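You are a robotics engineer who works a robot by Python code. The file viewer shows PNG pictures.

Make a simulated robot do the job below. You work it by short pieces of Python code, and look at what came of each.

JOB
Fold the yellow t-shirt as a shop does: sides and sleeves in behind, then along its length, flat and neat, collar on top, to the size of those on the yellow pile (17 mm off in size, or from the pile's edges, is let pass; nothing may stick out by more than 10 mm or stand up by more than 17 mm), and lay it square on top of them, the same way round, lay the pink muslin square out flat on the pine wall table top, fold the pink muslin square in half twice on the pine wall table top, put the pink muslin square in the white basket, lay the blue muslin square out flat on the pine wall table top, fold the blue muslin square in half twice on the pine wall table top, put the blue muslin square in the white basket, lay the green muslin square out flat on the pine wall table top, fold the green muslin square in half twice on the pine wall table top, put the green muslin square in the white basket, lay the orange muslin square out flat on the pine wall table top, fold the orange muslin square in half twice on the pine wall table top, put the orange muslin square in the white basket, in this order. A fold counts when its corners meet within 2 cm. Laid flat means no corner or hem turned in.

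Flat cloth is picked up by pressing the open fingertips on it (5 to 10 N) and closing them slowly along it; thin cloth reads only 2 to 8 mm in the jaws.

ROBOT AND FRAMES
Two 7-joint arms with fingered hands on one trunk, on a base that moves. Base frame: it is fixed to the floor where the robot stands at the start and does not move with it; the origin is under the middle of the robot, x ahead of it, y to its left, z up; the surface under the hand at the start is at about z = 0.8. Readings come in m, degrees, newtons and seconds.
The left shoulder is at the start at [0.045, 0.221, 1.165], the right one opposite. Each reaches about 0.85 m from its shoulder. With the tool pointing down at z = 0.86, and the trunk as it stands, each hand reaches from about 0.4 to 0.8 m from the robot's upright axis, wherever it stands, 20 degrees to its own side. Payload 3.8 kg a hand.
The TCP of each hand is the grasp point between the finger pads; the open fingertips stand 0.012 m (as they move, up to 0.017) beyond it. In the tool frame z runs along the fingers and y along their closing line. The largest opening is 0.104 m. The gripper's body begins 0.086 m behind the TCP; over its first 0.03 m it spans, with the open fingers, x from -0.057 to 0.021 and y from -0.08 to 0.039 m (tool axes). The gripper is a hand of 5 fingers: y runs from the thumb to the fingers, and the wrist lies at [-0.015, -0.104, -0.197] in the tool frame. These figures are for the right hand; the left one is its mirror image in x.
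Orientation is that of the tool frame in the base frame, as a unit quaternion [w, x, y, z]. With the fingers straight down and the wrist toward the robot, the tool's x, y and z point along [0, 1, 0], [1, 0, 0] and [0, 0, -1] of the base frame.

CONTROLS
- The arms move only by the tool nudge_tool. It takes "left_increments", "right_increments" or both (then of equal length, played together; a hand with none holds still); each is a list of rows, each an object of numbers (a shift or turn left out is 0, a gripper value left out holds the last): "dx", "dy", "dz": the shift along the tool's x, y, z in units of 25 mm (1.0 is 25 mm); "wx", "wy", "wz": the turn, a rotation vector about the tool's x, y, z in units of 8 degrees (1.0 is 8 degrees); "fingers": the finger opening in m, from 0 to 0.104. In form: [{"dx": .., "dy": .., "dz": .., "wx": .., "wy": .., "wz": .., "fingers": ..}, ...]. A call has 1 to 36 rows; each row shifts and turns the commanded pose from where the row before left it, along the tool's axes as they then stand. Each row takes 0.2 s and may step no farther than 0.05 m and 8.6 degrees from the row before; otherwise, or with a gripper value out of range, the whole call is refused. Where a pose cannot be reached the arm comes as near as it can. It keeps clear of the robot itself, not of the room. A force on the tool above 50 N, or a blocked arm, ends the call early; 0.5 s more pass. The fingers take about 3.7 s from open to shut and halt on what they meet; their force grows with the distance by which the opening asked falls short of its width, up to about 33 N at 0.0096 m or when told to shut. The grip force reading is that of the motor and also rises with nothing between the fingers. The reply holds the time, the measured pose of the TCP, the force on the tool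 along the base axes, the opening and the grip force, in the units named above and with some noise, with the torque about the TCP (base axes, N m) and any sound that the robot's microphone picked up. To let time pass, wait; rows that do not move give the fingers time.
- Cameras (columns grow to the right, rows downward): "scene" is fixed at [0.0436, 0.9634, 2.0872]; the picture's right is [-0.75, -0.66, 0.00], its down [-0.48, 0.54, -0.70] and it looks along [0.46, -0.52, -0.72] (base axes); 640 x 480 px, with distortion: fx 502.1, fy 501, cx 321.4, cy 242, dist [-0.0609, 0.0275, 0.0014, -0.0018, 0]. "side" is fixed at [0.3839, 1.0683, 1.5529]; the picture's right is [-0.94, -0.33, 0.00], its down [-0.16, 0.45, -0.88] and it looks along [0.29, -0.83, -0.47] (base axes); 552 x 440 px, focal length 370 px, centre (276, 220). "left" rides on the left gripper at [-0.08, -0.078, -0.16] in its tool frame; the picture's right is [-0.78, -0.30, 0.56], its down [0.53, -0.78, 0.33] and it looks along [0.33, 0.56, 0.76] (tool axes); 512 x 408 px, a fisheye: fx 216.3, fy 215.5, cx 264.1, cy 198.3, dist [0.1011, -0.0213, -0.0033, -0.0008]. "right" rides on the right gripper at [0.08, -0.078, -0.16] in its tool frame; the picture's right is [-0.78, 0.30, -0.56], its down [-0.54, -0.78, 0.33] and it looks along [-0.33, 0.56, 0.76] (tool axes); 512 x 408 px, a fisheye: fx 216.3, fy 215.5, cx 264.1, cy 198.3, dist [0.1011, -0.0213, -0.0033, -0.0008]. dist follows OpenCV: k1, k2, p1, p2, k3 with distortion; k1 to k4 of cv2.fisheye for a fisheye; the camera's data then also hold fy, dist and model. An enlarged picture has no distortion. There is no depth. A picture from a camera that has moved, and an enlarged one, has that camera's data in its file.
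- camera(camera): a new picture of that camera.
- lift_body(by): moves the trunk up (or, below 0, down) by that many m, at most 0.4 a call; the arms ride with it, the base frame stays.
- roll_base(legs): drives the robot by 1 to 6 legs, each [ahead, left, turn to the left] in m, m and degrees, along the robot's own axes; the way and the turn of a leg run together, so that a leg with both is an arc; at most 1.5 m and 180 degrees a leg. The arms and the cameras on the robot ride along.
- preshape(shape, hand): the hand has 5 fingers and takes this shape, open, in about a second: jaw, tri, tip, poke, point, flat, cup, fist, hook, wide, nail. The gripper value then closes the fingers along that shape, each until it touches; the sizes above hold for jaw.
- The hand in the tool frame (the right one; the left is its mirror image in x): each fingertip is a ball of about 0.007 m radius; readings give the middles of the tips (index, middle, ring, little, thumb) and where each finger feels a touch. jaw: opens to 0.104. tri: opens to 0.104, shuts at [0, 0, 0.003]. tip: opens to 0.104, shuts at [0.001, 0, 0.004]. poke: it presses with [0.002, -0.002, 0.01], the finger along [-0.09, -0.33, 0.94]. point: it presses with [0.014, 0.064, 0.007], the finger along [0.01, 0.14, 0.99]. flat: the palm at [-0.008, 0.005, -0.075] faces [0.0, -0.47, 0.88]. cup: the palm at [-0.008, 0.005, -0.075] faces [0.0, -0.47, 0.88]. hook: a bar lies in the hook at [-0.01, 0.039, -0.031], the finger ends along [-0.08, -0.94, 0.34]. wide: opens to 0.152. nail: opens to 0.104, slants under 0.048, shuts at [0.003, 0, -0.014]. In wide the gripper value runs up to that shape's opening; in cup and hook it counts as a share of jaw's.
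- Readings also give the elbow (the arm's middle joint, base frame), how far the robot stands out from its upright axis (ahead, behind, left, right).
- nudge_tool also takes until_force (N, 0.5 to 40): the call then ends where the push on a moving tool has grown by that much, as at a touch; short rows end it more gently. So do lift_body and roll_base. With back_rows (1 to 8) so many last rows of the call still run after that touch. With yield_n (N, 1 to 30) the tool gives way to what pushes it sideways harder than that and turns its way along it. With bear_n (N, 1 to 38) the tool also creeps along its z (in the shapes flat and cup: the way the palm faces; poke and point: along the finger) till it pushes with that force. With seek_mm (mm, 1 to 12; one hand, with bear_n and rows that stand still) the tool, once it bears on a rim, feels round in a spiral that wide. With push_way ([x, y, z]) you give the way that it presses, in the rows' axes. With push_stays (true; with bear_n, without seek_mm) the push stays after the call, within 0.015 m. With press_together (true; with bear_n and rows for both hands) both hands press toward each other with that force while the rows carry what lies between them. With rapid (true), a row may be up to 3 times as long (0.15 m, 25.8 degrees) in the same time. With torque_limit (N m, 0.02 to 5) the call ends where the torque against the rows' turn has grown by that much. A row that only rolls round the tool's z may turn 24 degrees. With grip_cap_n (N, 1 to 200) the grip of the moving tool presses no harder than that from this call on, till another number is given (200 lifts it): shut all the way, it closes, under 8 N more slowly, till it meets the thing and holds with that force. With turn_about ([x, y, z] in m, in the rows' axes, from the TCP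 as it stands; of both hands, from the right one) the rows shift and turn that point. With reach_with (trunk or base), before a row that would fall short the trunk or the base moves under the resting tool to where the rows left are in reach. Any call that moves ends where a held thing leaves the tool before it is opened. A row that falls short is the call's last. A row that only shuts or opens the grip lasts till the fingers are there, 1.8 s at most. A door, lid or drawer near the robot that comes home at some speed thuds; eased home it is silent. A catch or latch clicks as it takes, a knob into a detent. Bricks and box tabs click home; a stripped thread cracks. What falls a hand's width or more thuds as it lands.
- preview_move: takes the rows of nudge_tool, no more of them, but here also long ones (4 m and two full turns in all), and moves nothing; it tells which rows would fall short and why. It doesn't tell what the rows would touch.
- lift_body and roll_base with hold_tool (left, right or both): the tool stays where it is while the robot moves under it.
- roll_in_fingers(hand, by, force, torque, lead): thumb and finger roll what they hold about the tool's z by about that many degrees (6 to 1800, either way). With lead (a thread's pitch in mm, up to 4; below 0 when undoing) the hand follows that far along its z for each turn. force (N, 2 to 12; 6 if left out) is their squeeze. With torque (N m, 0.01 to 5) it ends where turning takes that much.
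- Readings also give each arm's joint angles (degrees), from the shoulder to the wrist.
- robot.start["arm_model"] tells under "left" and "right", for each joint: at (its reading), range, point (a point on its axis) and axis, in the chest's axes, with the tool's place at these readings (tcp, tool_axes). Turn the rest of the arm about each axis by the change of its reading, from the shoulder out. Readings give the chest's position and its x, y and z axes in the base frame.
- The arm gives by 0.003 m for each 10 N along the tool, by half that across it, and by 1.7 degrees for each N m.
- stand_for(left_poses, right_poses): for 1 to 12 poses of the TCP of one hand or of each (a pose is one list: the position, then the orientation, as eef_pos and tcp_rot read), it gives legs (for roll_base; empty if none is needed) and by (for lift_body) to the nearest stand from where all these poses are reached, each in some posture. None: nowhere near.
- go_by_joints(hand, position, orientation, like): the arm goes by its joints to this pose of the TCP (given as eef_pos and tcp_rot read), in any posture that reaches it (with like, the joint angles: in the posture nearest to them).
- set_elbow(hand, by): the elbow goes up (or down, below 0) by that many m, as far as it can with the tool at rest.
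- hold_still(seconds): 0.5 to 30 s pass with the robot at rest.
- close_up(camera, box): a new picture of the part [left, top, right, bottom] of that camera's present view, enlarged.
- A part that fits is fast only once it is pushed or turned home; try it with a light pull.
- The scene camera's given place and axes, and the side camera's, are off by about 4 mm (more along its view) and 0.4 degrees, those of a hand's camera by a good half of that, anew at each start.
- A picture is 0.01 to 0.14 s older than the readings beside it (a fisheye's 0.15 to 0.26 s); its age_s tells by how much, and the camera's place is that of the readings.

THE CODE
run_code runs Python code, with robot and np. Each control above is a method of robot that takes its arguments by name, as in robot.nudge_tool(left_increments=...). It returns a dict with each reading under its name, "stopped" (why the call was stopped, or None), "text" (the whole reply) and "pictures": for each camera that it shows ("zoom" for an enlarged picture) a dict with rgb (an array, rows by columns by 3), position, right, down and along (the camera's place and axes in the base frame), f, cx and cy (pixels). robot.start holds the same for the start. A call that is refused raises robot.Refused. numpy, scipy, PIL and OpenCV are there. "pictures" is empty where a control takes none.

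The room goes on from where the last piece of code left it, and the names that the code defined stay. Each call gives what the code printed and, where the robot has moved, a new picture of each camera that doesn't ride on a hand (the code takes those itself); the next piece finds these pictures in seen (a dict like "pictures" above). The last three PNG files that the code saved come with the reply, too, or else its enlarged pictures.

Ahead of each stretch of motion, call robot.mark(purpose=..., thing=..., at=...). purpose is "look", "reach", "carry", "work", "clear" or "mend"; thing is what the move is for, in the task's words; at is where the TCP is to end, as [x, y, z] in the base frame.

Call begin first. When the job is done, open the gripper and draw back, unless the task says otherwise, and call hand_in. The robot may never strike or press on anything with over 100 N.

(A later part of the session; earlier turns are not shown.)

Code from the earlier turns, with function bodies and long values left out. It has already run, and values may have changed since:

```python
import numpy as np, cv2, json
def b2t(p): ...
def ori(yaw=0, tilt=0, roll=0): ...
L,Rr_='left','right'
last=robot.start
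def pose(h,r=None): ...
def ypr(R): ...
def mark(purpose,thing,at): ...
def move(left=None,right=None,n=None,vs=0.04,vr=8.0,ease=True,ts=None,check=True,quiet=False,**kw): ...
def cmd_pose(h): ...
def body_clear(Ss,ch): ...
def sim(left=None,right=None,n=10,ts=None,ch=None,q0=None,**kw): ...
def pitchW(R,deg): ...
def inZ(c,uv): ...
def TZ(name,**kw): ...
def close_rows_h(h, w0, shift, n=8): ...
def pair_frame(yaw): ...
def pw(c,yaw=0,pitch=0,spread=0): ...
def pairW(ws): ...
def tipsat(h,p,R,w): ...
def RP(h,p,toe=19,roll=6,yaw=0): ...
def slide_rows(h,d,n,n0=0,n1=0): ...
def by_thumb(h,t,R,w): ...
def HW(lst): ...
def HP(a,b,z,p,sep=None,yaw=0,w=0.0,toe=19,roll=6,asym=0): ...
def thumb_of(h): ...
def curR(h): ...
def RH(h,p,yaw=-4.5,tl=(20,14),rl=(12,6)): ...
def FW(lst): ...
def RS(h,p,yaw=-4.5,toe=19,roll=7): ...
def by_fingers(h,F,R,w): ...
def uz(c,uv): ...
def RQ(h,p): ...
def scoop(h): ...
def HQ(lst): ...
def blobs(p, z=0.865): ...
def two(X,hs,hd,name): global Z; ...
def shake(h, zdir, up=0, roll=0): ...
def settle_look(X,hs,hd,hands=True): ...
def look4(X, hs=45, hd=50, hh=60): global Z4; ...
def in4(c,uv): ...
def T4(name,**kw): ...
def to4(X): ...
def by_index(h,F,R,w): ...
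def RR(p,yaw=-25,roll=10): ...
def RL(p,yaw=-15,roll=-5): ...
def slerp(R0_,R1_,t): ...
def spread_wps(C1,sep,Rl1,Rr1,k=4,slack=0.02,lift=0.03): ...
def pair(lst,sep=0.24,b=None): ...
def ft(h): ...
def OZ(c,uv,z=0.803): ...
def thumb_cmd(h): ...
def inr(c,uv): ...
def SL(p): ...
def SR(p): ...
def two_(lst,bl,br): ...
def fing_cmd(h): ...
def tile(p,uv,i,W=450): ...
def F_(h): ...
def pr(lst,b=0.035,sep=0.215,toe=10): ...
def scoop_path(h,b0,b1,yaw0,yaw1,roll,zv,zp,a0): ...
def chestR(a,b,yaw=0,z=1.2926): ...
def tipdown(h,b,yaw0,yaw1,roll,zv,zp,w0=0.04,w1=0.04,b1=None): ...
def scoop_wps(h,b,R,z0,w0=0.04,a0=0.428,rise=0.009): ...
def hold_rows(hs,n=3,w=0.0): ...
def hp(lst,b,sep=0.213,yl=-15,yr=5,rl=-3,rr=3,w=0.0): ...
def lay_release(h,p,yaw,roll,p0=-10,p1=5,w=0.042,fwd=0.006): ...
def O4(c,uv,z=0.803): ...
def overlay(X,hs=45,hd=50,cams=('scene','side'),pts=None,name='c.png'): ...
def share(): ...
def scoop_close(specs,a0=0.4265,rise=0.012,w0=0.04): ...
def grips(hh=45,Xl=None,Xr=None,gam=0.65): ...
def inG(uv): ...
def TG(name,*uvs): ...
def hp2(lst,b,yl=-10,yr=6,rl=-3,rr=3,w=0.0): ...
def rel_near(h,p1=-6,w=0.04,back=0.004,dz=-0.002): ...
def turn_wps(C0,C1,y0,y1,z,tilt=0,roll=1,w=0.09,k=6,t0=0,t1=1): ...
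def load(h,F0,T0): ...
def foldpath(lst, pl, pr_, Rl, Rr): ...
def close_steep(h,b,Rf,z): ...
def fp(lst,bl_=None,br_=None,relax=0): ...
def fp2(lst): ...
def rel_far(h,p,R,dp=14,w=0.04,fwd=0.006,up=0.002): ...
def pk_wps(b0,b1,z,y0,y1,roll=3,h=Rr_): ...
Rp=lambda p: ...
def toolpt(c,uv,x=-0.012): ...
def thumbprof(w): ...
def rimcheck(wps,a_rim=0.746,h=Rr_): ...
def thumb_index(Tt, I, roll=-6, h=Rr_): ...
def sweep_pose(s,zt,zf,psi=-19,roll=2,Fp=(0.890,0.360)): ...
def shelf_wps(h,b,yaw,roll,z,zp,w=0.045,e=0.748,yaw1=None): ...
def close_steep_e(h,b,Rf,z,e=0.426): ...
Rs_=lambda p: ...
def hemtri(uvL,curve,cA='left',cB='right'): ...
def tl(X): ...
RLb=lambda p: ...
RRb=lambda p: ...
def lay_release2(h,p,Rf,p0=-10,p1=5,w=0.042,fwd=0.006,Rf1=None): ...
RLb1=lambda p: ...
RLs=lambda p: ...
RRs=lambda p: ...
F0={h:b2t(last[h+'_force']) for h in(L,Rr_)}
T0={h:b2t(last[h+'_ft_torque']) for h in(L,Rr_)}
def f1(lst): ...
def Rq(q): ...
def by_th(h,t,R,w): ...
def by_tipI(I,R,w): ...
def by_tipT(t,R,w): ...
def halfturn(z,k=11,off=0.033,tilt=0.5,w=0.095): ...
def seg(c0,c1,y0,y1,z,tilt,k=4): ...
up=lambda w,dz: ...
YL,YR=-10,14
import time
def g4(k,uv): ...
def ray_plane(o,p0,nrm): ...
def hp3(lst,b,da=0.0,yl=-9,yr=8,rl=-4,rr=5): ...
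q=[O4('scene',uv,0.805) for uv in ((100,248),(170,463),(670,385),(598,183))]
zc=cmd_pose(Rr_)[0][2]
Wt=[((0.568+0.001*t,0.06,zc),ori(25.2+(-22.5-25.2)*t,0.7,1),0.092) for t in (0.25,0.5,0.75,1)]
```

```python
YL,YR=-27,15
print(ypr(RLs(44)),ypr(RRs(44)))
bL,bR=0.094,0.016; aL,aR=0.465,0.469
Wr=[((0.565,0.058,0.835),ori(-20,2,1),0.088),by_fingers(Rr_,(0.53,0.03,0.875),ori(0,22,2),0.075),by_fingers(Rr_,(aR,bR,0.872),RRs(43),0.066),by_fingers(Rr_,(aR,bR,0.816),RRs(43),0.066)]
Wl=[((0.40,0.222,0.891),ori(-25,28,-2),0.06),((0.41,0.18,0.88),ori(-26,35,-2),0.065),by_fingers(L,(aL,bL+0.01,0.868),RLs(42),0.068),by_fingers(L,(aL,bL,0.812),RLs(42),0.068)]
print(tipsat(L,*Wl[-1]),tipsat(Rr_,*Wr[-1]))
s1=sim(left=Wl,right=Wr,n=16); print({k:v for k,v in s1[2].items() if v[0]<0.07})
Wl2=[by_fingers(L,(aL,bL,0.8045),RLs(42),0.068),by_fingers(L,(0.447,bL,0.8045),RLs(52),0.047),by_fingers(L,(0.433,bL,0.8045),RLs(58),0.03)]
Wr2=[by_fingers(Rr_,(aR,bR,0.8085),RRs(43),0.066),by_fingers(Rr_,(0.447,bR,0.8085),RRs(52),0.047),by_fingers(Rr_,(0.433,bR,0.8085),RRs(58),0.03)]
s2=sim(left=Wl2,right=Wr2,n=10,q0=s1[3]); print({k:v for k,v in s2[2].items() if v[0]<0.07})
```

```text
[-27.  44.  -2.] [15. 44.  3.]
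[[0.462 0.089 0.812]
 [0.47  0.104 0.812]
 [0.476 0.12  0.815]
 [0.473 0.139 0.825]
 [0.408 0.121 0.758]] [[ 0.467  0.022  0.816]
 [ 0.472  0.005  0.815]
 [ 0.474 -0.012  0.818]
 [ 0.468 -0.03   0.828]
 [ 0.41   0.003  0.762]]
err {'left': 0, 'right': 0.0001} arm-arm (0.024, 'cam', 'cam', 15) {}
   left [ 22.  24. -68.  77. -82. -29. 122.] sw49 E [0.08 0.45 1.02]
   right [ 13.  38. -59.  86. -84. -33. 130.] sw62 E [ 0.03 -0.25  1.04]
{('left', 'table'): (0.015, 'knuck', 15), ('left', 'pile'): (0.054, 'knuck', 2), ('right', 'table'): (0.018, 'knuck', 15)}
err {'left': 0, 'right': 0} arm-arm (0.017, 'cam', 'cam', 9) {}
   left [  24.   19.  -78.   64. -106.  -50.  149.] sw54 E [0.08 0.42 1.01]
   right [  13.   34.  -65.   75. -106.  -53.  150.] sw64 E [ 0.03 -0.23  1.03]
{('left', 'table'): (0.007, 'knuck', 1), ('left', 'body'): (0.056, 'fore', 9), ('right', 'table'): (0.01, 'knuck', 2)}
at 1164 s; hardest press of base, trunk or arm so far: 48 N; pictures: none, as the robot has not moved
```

```python
print([ (j['range']) for j in robot.start['arm_model']['right']['joints']] if 'joints' in robot.start['arm_model']['right'] else robot.start['arm_model']['right'].keys())
Wl3=close_steep(L,bL,RLs,0.805); Wr3=close_steep(Rr_,bR,RRs,0.809)
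s3=sim(left=Wl3,right=Wr3,n=6,q0=s2[3])
Rl_s,Rr_s=RLs(50),RRs(50); PL=(Wl3[-1][0][1],-0.002); PR=(Wr3[-1][0][1],0.002); print(PL,PR)
for toe in (0,3,6):
    lst=[(0.425,0.86,-12,0.3,0,0),(0.438,0.93,-28,0.7,toe*0.6,0),(0.48,0.925,-36,1,toe,0),(0.525,0.895,-46,1,toe,0),(0.553,0.86,-53,1,toe,0),(0.565,0.833,-57,1,toe,0)]
    s4=sim(**fp2(lst),n=18,q0=s3[3]); print({k:v for k,v in s4[2].items() if v[0]<0.05})
```

```text
dict_keys(['at', 'range', 'point', 'axis', 'slides', 'tcp', 'tool_axes'])
err {'left': 0, 'right': 0} arm-arm (0.012, 'cam', 'cam', 5) {}
   left [ 20.  24. -71.  80. -92. -37. 129.] sw48 E [0.07 0.45 1.02]
   right [ 10.  40. -59.  91. -92. -41. 135.] sw61 E [ 0.02 -0.26  1.04]
(np.float64(0.09734705083853058), -0.002) (np.float64(0.014183473280562934), 0.002)
err {'left': 0.0002, 'right': 0.0001} arm-arm (-0.04, 'cam', 'cam', 15) {}
   left [ 65.  -7. -76.  23.  65. -42.   4.] sw67 E [0.23 0.29 1.15]
   right [ 59.  22. -72.  55.  55. -47.  20.] sw71 E [ 0.21 -0.17  1.13]
{}
err {'left': 0.0002, 'right': 0.0001} arm-arm (-0.042, 'cam', 'cam', 17) {}
   left [ 65.  -8. -77.  20.  69. -41.  -0.] sw69 E [0.23 0.29 1.16]
   right [ 61.  22. -76.  53.  62. -45.  14.] sw75 E [ 0.21 -0.17  1.14]
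{}
err {'left': 0.0002, 'right': 0.0001} arm-arm (-0.039, 'cam', 'cam', 17) {}
   left [ 66.  -9. -79.  18.  73. -41.  -5.] sw71 E [0.23 0.28 1.16]
   right [ 64.  22. -80.  52.  69. -43.   8.] sw79 E [ 0.22 -0.17  1.15]
{}
at 1164 s; hardest press of base, trunk or arm so far: 48 N; pictures: none, as the robot has not moved
```

```python
print(robot.start['arm_model']['right']['range'])
for rx,toe in ((0,0),(0.1,2),(0.2,4)):
    lst=[(0.425,0.86,-12,0,0,0),(0.438,0.93,-28,rx*0.5,toe*0.6,0),(0.48,0.925,-36,rx,toe,0),(0.525,0.895,-46,rx,toe,0),(0.553,0.86,-53,rx,toe,0),(0.565,0.833,-57,rx,toe,0)]
    W=fp2(lst); print(ypr(W['left'][-1][1]),ypr(W['right'][-1][1]))
    s4=sim(**W,n=18,q0=s3[3]); print({k:v for k,v in s4[2].items() if v[0]<0.05})
```

```text
[[-66.0, 170.0], [-23.0, 147.0], [-147.0, 147.0], [2.0, 144.0], [-164.0, 164.0], [-115.0, 115.0], [-172.0, 172.0]]
[-13.7467  -4.6016 -23.5484] [ 5.7351 -6.6802 14.1978]
err {'left': 0.0001, 'right': 0.0001} arm-arm (0.011, 'cam', 'cam', 15) {}
   left [ 61.   3. -76.  33.  81. -34.  12.] sw69 E [0.23 0.34 1.13]
   right [ 57.  25. -70.  55.  62. -42.  26.] sw71 E [ 0.2  -0.19  1.13]
{('left', 'table'): (0.036, 'knuck', 17), ('right', 'table'): (0.047, 'knuck', 17)}
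[-16.3046  -4.6239 -21.4757] [ 9.4755 -6.629  13.0775]
err {'left': 0.0001, 'right': 0.0001} arm-arm (0.009, 'cam', 'cam', 17) {}
   left [ 62.   2. -77.  30.  83. -35.   8.] sw70 E [0.23 0.34 1.14]
   right [ 59.  25. -73.  54.  67. -42.  21.] sw74 E [ 0.21 -0.18  1.13]
{('left', 'table'): (0.038, 'knuck', 17), ('right', 'table'): (0.048, 'knuck', 17)}
[-18.8451  -4.6979 -19.4041] [13.2109 -6.5969 11.9565]
err {'left': 0.0001, 'right': 0.0001} arm-arm (0.006, 'cam', 'cam', 17) {}
   left [ 63.   0. -78.  28.  84. -36.   4.] sw71 E [0.23 0.33 1.14]
   right [ 61.  24. -76.  52.  71. -41.  16.] sw76 E [ 0.21 -0.18  1.14]
{('left', 'table'): (0.039, 'knuck', 17), ('right', 'table'): (0.049, 'knuck', 17)}
at 1164 s; hardest press of base, trunk or arm so far: 48 N; pictures: none, as the robot has not moved
```

```python
mark('reach','blue muslin square',Wr[-1][0])
r=move(left=Wl,right=Wr,n=18,ts=[0.18,0.45,0.72,1])
for h in (L,Rr_): F0[h]=b2t(last[h+'_force']); T0[h]=b2t(last[h+'_ft_torque'])
look4((0.54,0.05,0.81),62,66,130)
```

```text
t 1168.3 base [-0.048  0.135] 0.05 chest z 1.279
  left [0.4362 0.109  0.7872] ytr [-27.   41.8  -2. ] w 0.0661 g 0.0 F [-0.6 -0.3  0.8] E [0.08 0.45 1.02] sw50 [ 22  24 -69  77 -81 -29 122]
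  right [0.4368 0.0083 0.7915] ytr [14.6 42.6  3. ] w 0.0689 g 0.1 F [ 0.5 -0.6  0.3] E [ 0.03 -0.25  1.04] sw62 [ 13  39 -59  87 -83 -33 129]
at 1168 s; hardest press of base, trunk or arm so far: 48 N; pictures: scene, side, a.png, b.png
```

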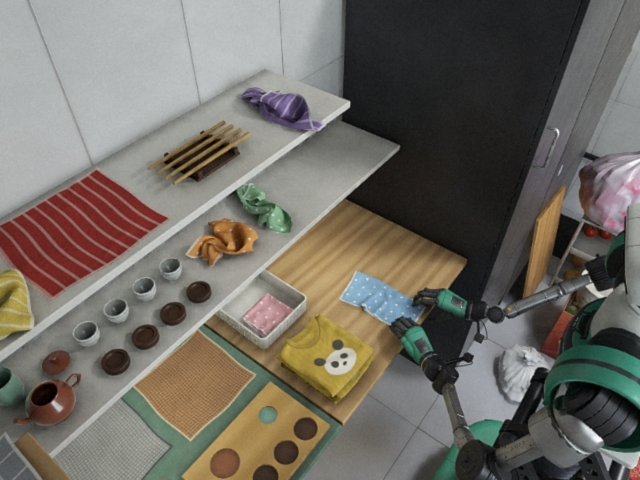

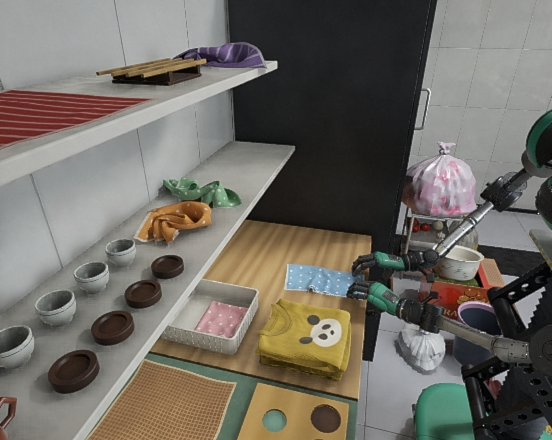

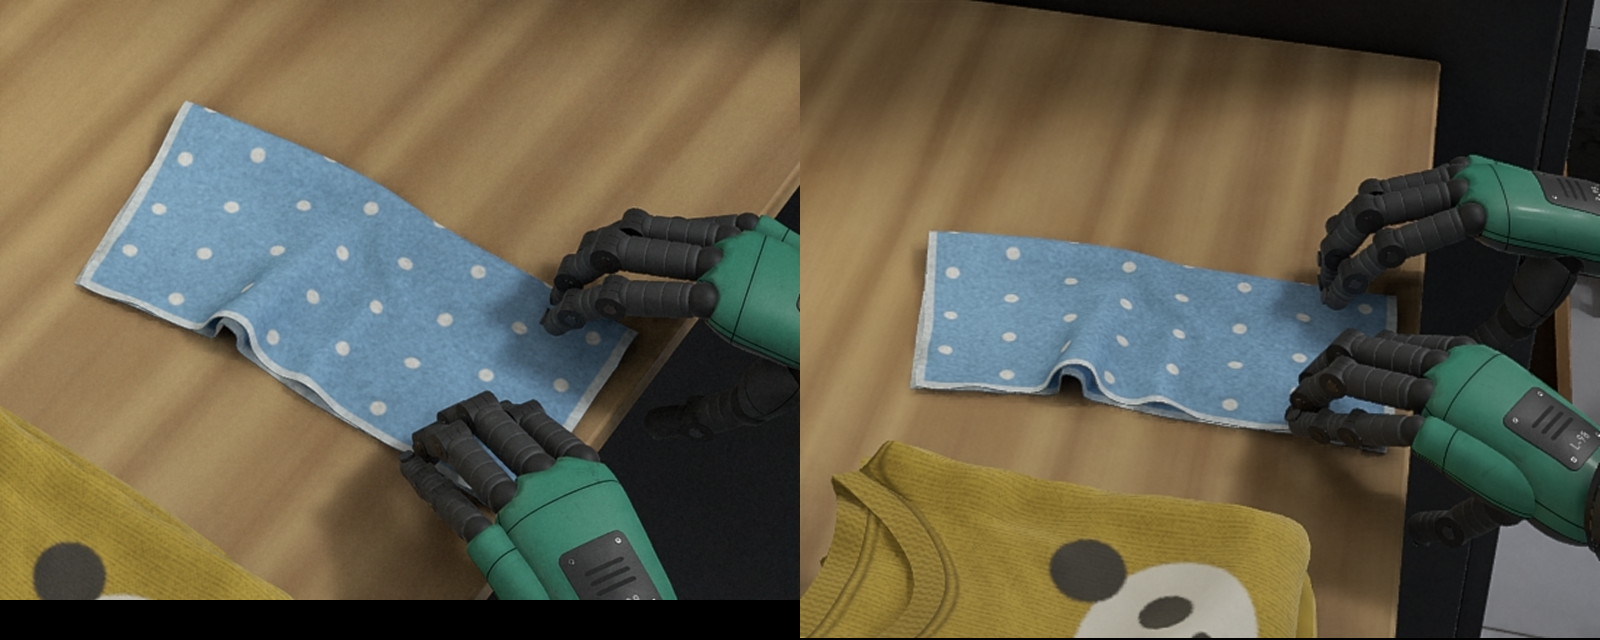

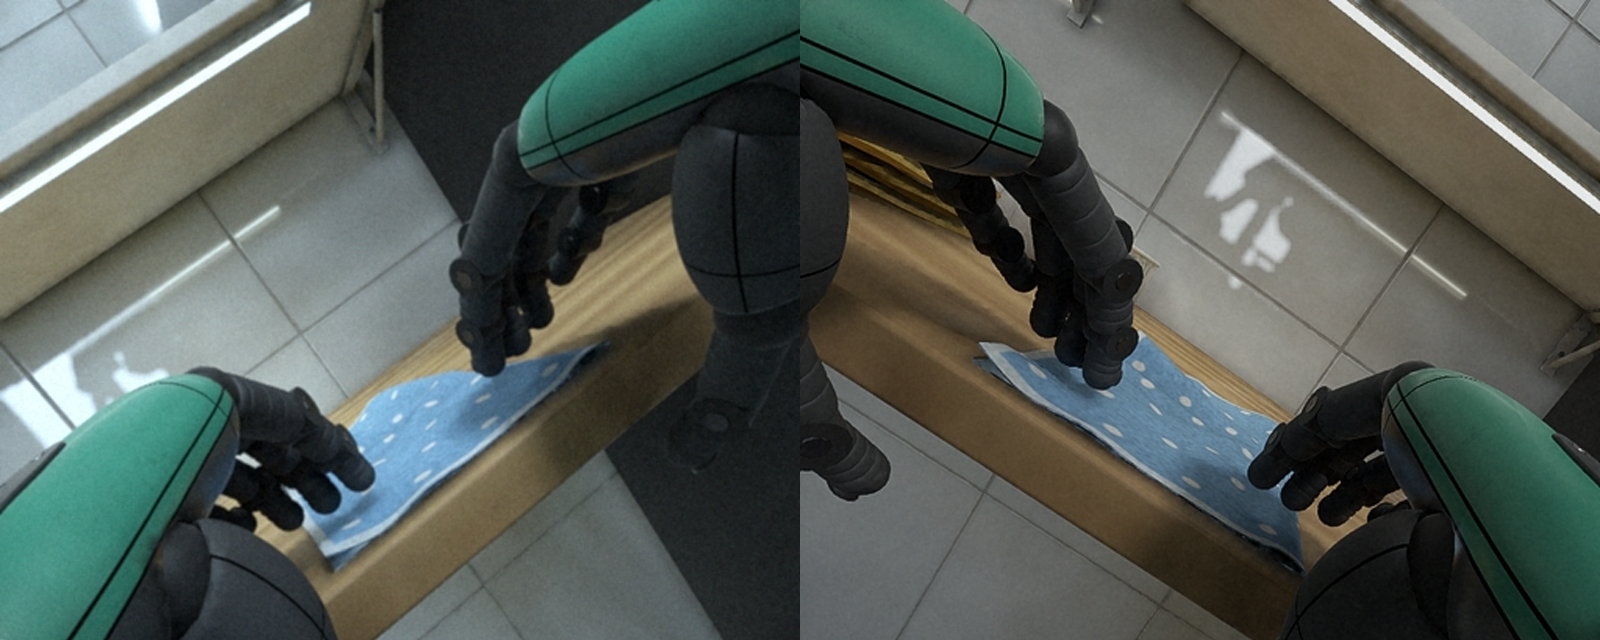

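```python
mark('reach','blue muslin square',Wl2[-1][0])
r=move(left=Wl2[:1],right=Wr2[:1],n=3,quiet=True)
for h in (L,Rr_): load(h,F0[h],T0[h])
fl=load(L,F0[L],T0[L])[0]; fr=load(Rr_,F0[Rr_],T0[Rr_])[0]
if fl>1.2 and fr>1.2 and fl<9 and fr<9:
    r=move(left=Wl2[1:],right=Wr2[1:],n=9)
    for h in (L,Rr_): load(h,F0[h],T0[h])
grips(50,Xl=(0.425,0.095,0.8),Xr=(0.425,0.015,0.8))
```

```text
left Fz 1.1 load at tool x,y [-0.015  0.026]
right Fz 0.2 load at tool x,y [-0.012 -0.018]
left Fz 1.1 load at tool x,y [-0.015  0.026]
right Fz 0.2 load at tool x,y [-0.012 -0.018]
at 1169 s; hardest press of base, trunk or arm so far: 48 N; pictures: scene, side, c.png
```

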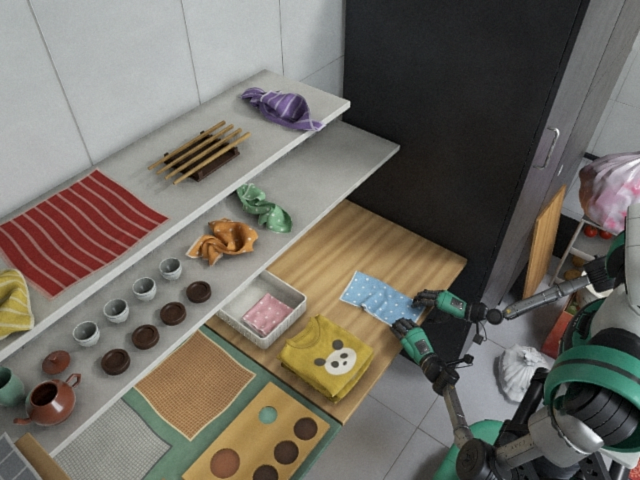

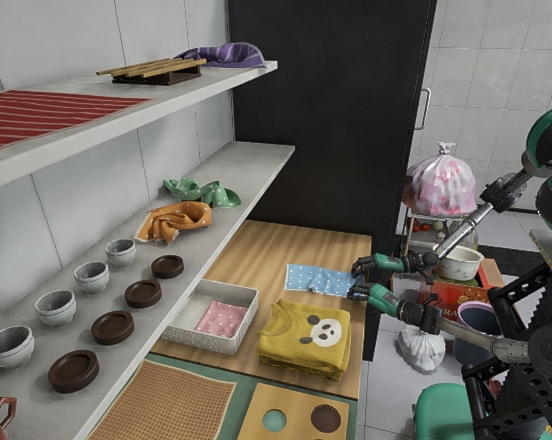

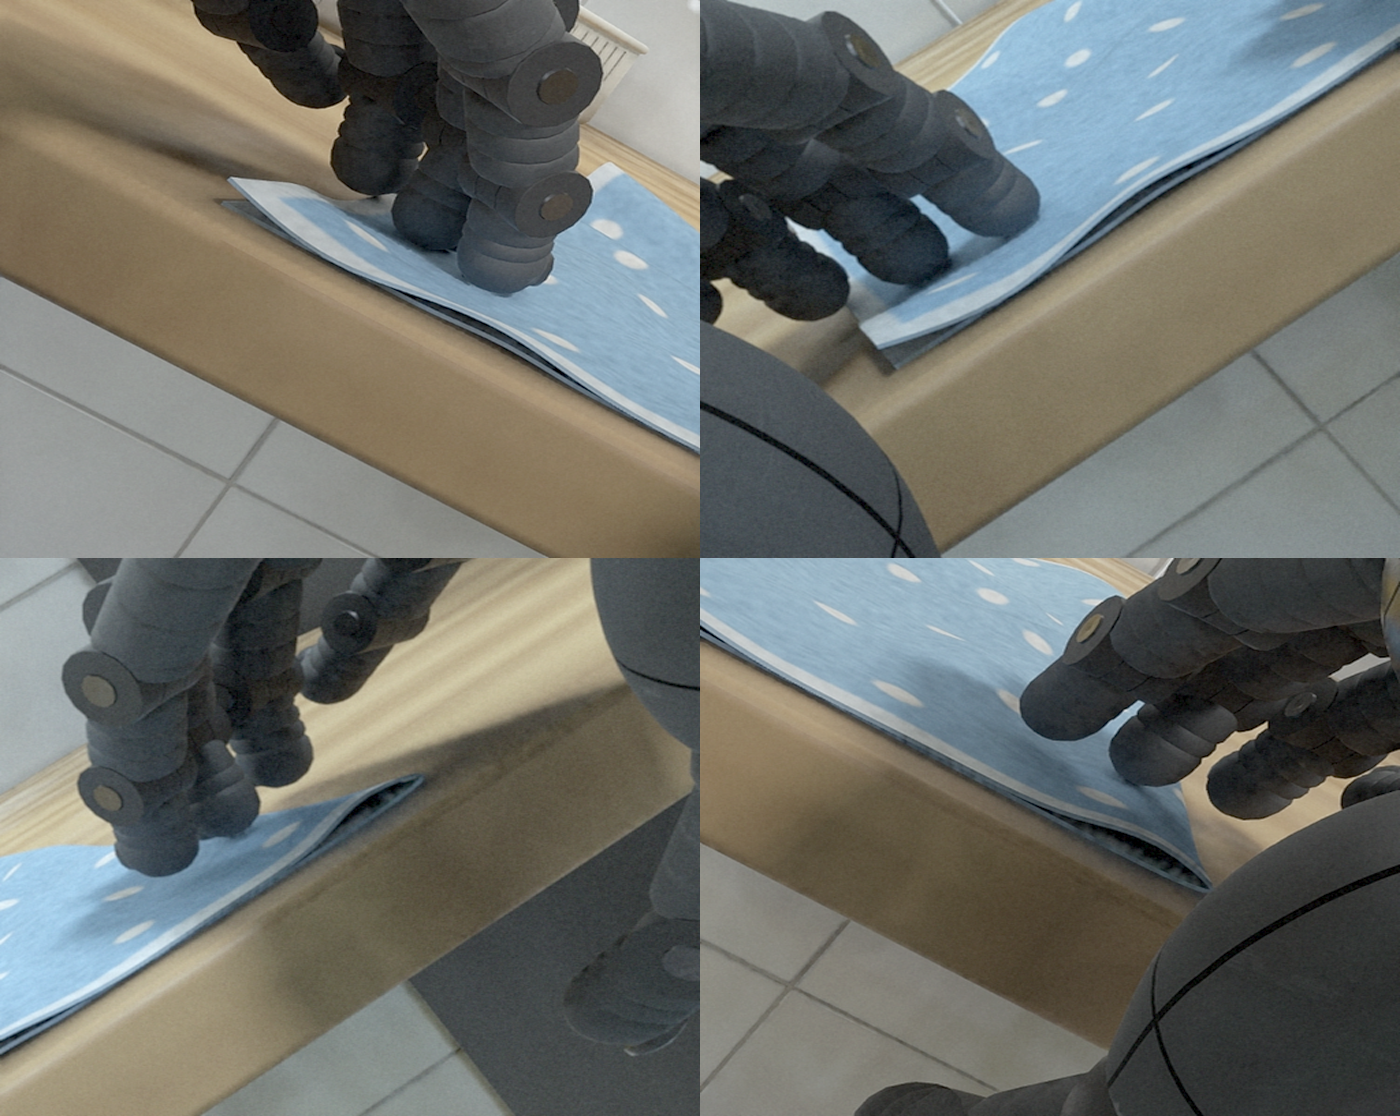

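```python
print(tipsat(L,*pose(L),last['left_width'])[0],tipsat(Rr_,*pose(Rr_),last['right_width'])[0])
zl,zr=0.8035,0.8058
def scoop2(zl,zr):
    return ([by_fingers(L,(aL,bL,zl),RLs(42),0.068),by_fingers(L,(0.447,bL,zl),RLs(52),0.047),by_fingers(L,(0.433,bL,zl),RLs(58),0.03)],
            [by_fingers(Rr_,(aR,bR,zr),RRs(43),0.066),by_fingers(Rr_,(0.447,bR,zr),RRs(52),0.047),by_fingers(Rr_,(0.433,bR,zr),RRs(58),0.03)])
Wl2,Wr2=scoop2(zl,zr)
r=move(left=Wl2[:1],right=Wr2[:1],n=2,quiet=True)
fl=load(L,F0[L],T0[L])[0]; fr=load(Rr_,F0[Rr_],T0[Rr_])[0]
if fl>1.2 and fr>1.2 and fl<9 and fr<9:
    r=move(left=Wl2[1:],right=Wr2[1:],n=9)
    for h in (L,Rr_): load(h,F0[h],T0[h])
grips(50,Xl=(0.425,0.095,0.8),Xr=(0.425,0.015,0.8))
```

```text
[0.461 0.089 0.804] [0.468 0.021 0.809]
left Fz 2.8 load at tool x,y [-0.003  0.029]
right Fz 2.0 load at tool x,y [-0.013  0.016]
t 1172.6 base [-0.048  0.135] 0.05 chest z 1.279
  left [0.42   0.1002 0.7884] ytr [-27.1  58.   -2.2] w 0.0315 g 0.0 F [-0.3 -0.3  2.6] E [0.08 0.42 1.01] sw54 [  24   19  -78   64 -106  -50  149]
  right [0.419  0.0133 0.7897] ytr [15.1 57.6  3.2] w 0.0297 g 0.0 F [ 1.5 -0.6  3.4] E [ 0.03 -0.23  1.03] sw64 [  14   34  -66   75 -106  -52  151]
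left Fz 1.8 load at tool x,y [-0.009 -0.005]
right Fz 3.1 load at tool x,y [-0.007  0.012]
at 1173 s; hardest press of base, trunk or arm so far: 48 N; pictures: scene, side, c.png
```

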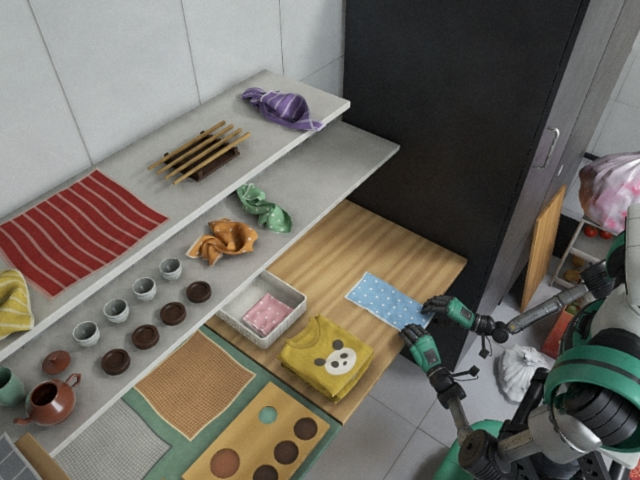

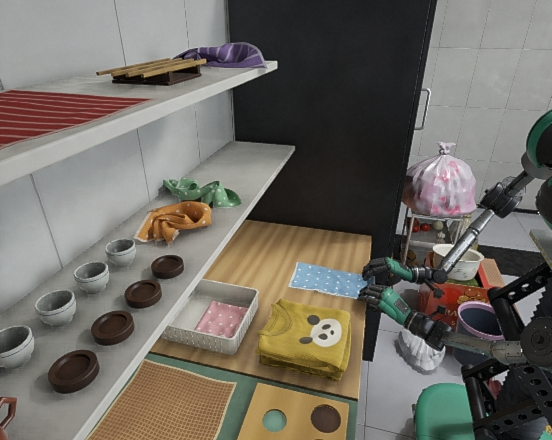

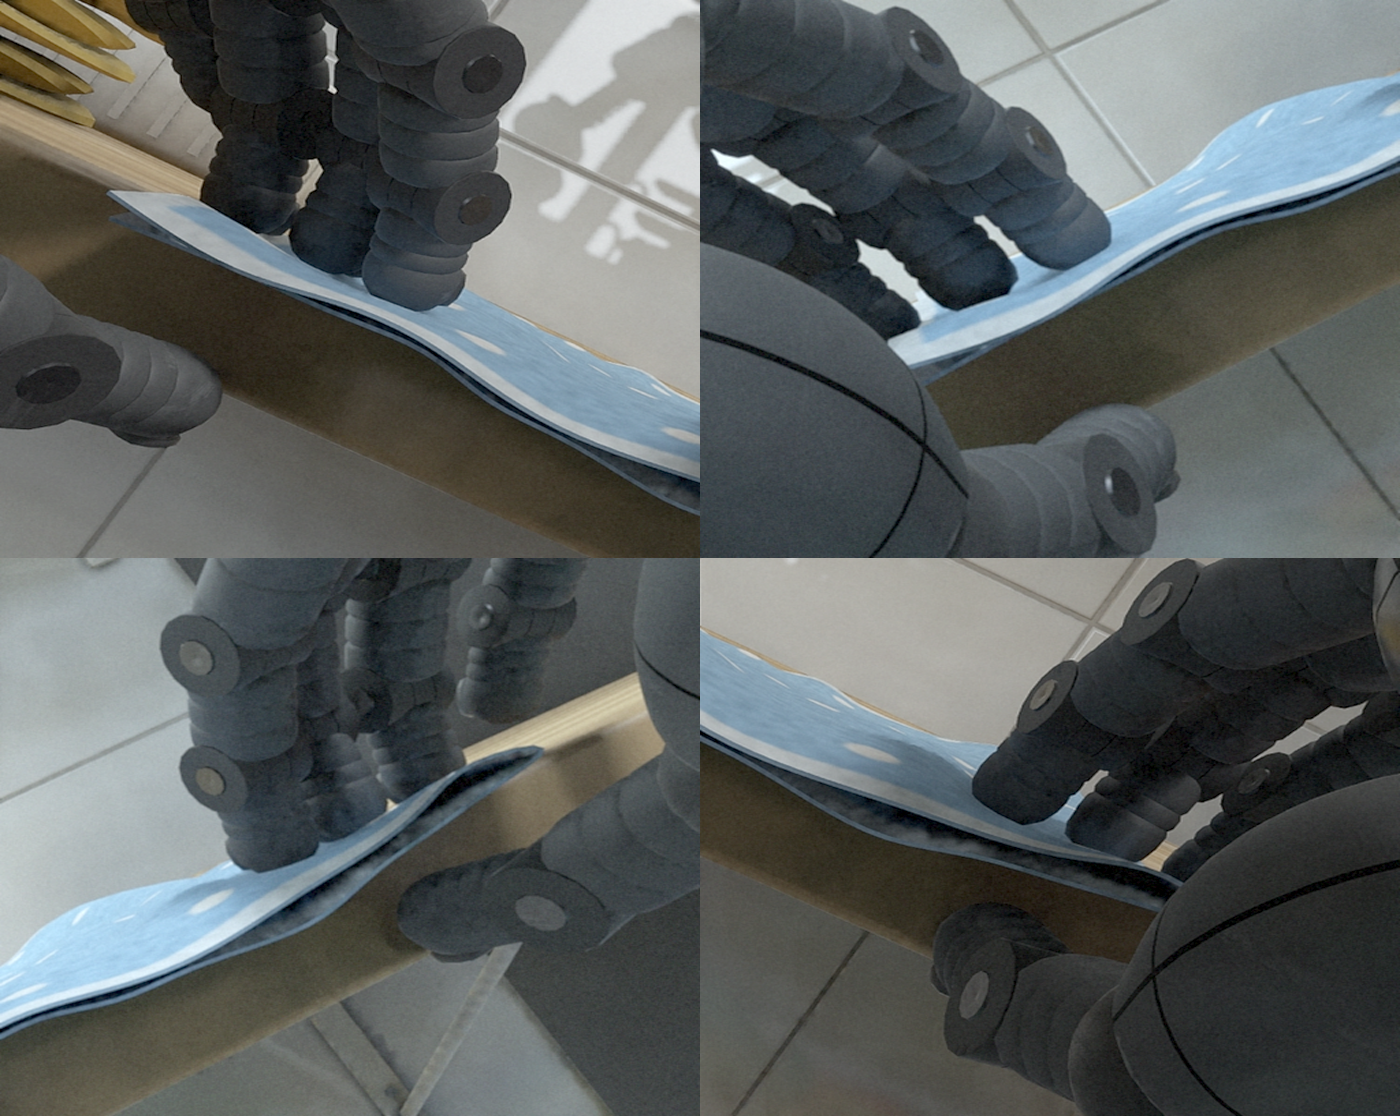

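```python
Wl3=close_steep(L,bL,RLs,0.804); Wr3=close_steep(Rr_,bR,RRs,0.8065)
r=move(left=Wl3+[Wl3[-1]],right=Wr3+[Wr3[-1]],n=12,ease=False)
time.sleep(0.6)
grips(45)
look4((0.53,0.05,0.81),62,66,130)
```

```text
t 1175.8 base [-0.048  0.135] 0.05 chest z 1.279
  left [0.4181 0.0973 0.8136] ytr [-27.   49.9  -2. ] w 0.0073 g 6.1 F [-0.7 -0.   0.7] E [0.07 0.45 1.02] sw48 [ 21  24 -71  80 -92 -37 130]
  right [0.4172 0.0141 0.8171] ytr [14.8 50.1  3.2] w 0.0049 g 8.1 F [ 0.3 -0.7  0.2] E [ 0.02 -0.26  1.04] sw62 [ 10  40 -60  90 -92 -42 135]
at 1176 s; hardest press of base, trunk or arm so far: 48 N; pictures: scene, side, c.png, a.png, b.png
```

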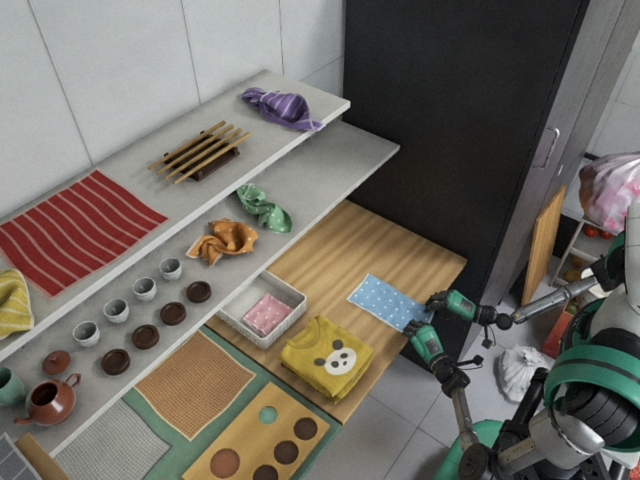

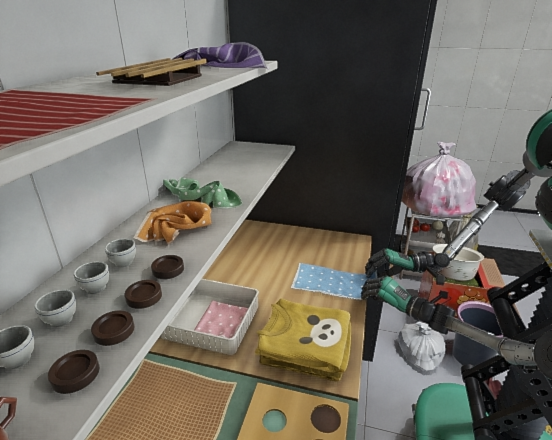

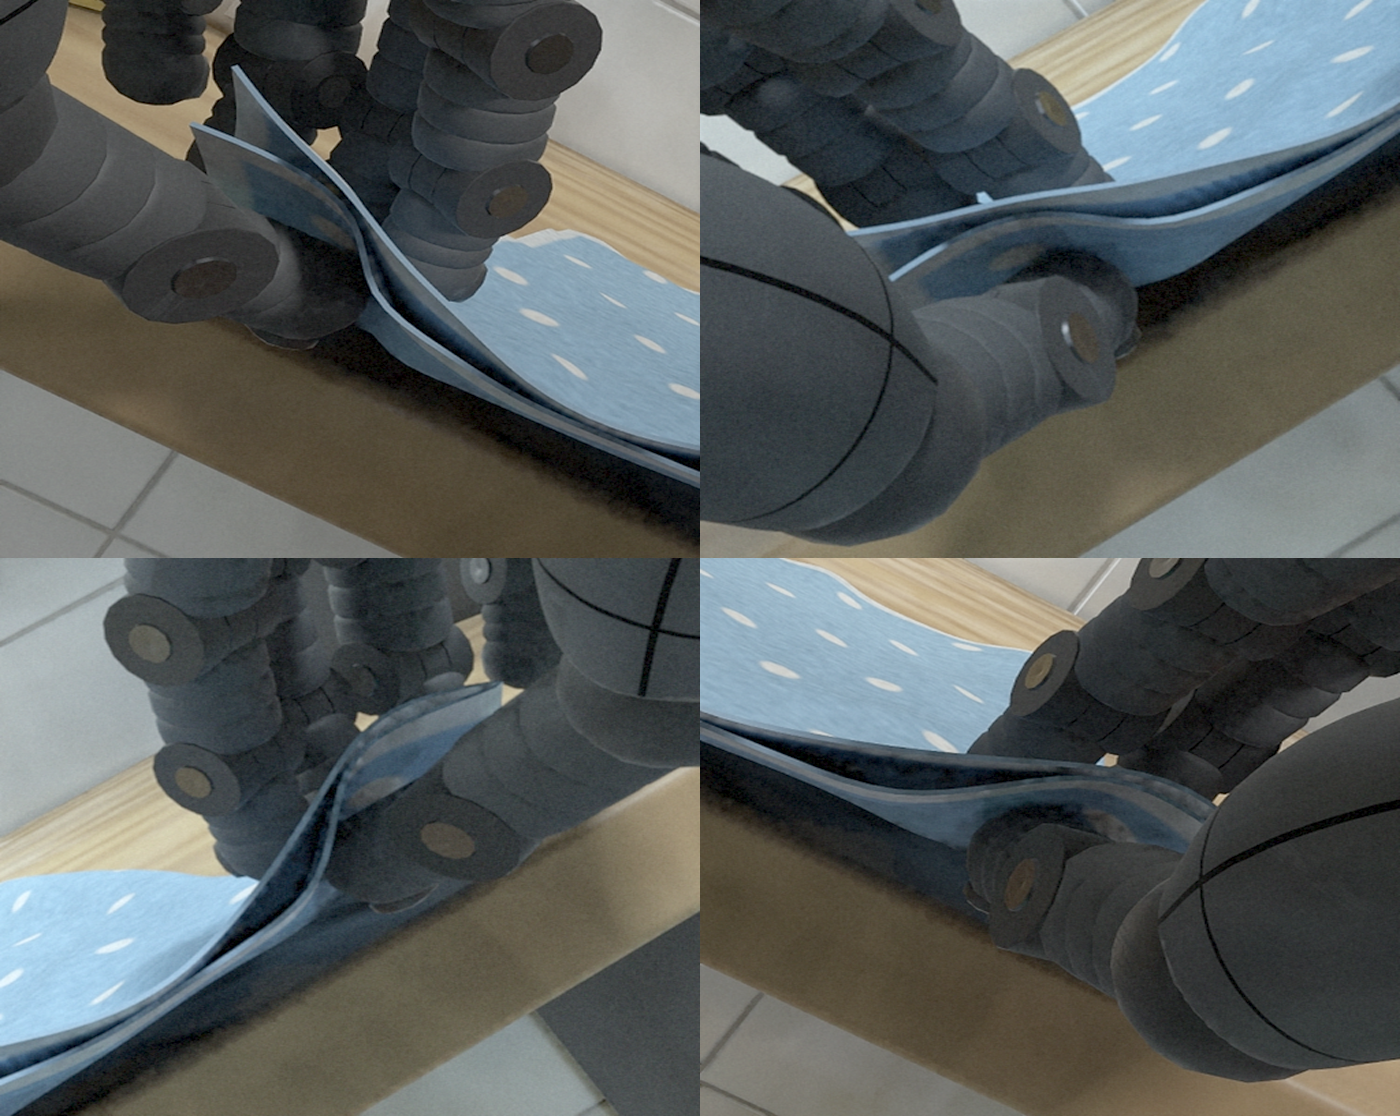

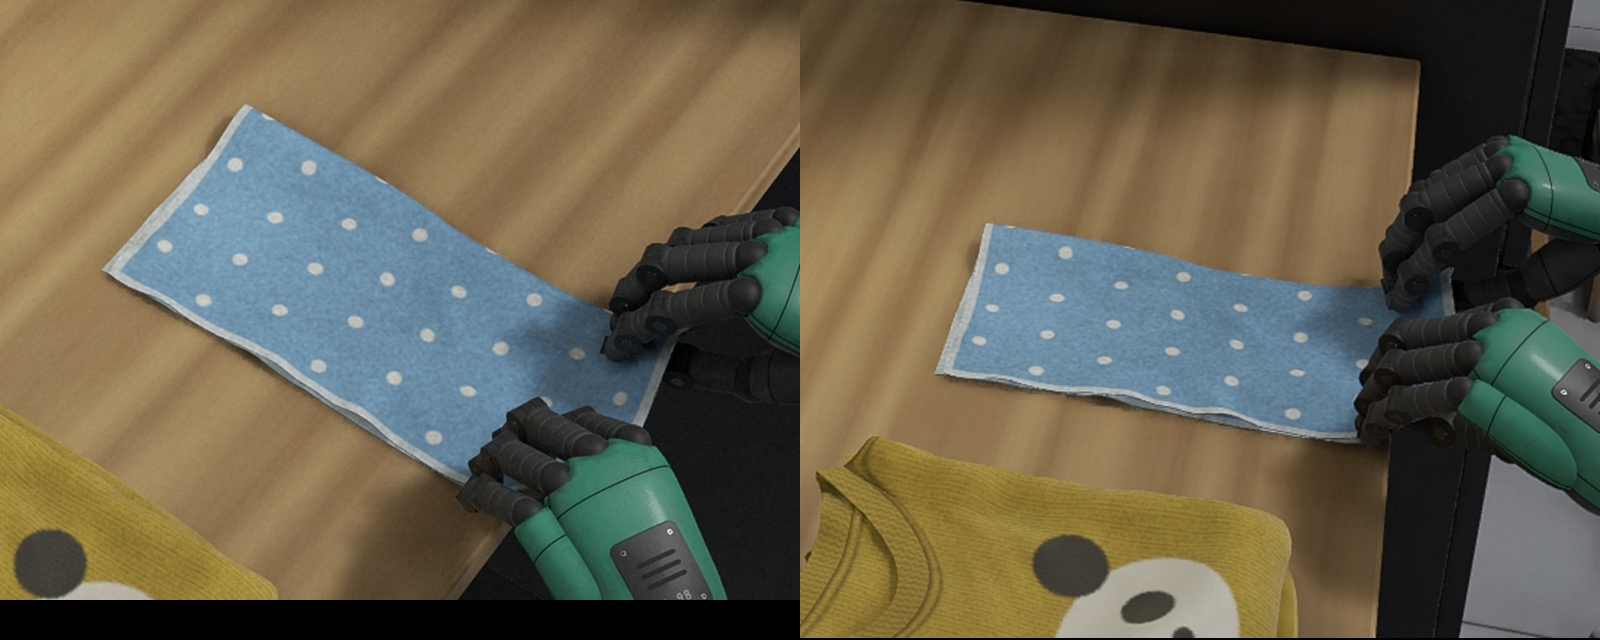

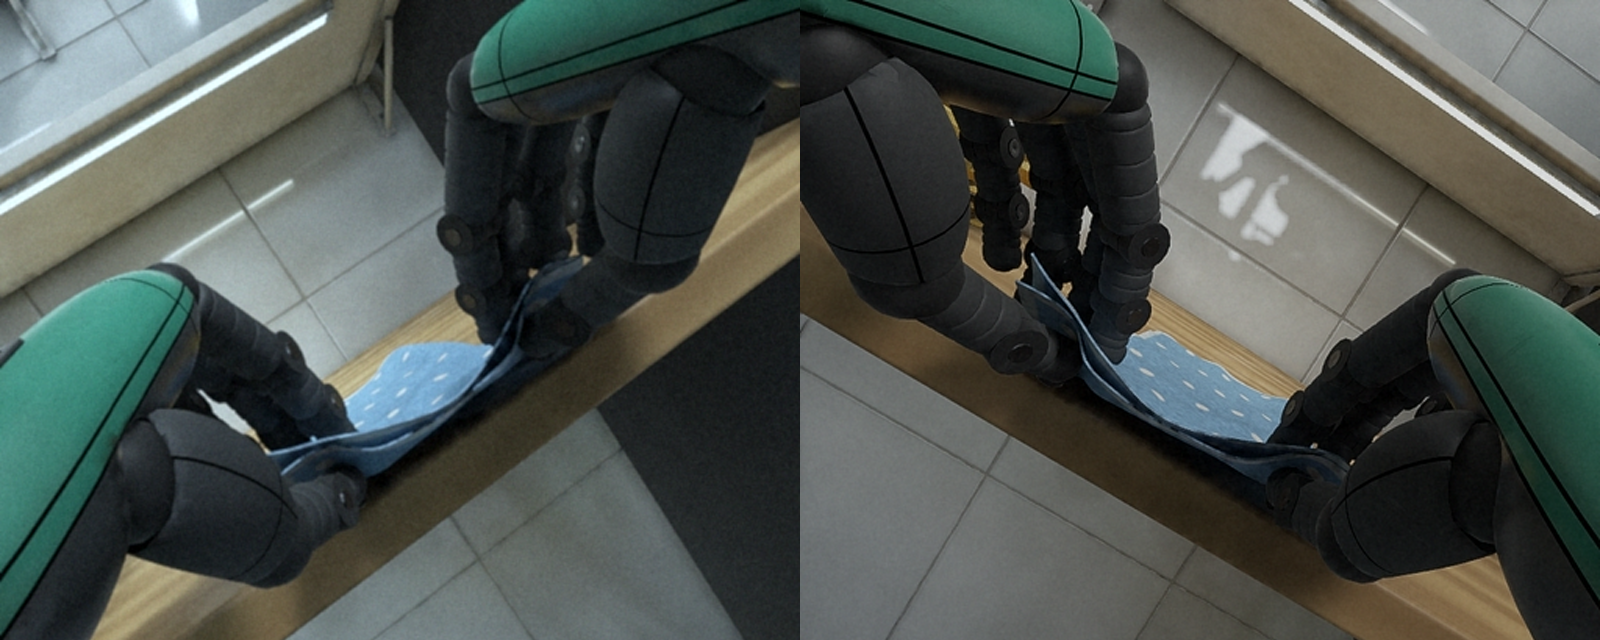

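```python
FR_=T4('far fold',scene=(246,105),side=(987,223))
FL_=T4('far open',scene=(103,270),side=(935,374))
O4('scene',(450,478),0.805); O4('scene',(560,288),0.808); O4('scene',(385,182),0.806); O4('scene',(270,365),0.804)
(pl_,Rl_s),(pr_,Rr_s)=cmd_pose(L),cmd_pose(Rr_); PL=(pl_[1],-0.002); PR=(pr_[1],0.002)
W=fp2([(0.422,0.84,-6,0,0,0),(0.428,0.885,-16,0,0,0),(0.438,0.93,-28,0,0,0)])
sim(**W,n=9)
mark('work','blue muslin square',(0.438,0.055,0.93))
r=move(**W,n=12)
time.sleep(0.5)
look4((0.52,0.05,0.85),62,66,130)
```

```text
far fold [ 0.6602 -0.0072  0.8124] [array([0.1, 0. ]), array([0.2, 0.1])]
far open [0.6617 0.1185 0.7999] [array([0.1, 0.1]), array([ 0.1, -0. ])]
scene (450, 478) [0.4568 0.1224 0.805 ]
scene (560, 288) [ 0.4712 -0.0059  0.808 ]
scene (385, 182) [ 0.5772 -0.0122  0.806 ]
scene (270, 365) [0.5612 0.1189 0.804 ]
err {'left': 0.0001, 'right': 0.0001} arm-arm (0.011, 'cam', 'cam', 8) {}
   left [ 41.  35. -72. 107.  -1. -42.  74.] sw61 E [0.14 0.5  1.09]
   right [ 31.  55. -61. 118.  -0. -43.  76.] sw71 E [ 0.07 -0.31  1.12]
t 1178.7 base [-0.048  0.135] 0.05 chest z 1.278
  left [0.4373 0.0969 0.928 ] ytr [-23.1  24.6 -13.8] w 0.0 g 6.6 F [-0.2 -0.2  0.9] E [0.14 0.5  1.09] sw61 [ 42  35 -72 107  -2 -43  75]
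  right [0.438  0.0145 0.9327] ytr [11.8 23.   9.4] w 0.0028 g 13.7 F [ 0.7 -0.5  0.2] E [ 0.08 -0.31  1.12] sw71 [ 32  56 -61 118   0 -43  76]
at 1180 s; hardest press of base, trunk or arm so far: 48 N; pictures: scene, side, a.png, b.png
```

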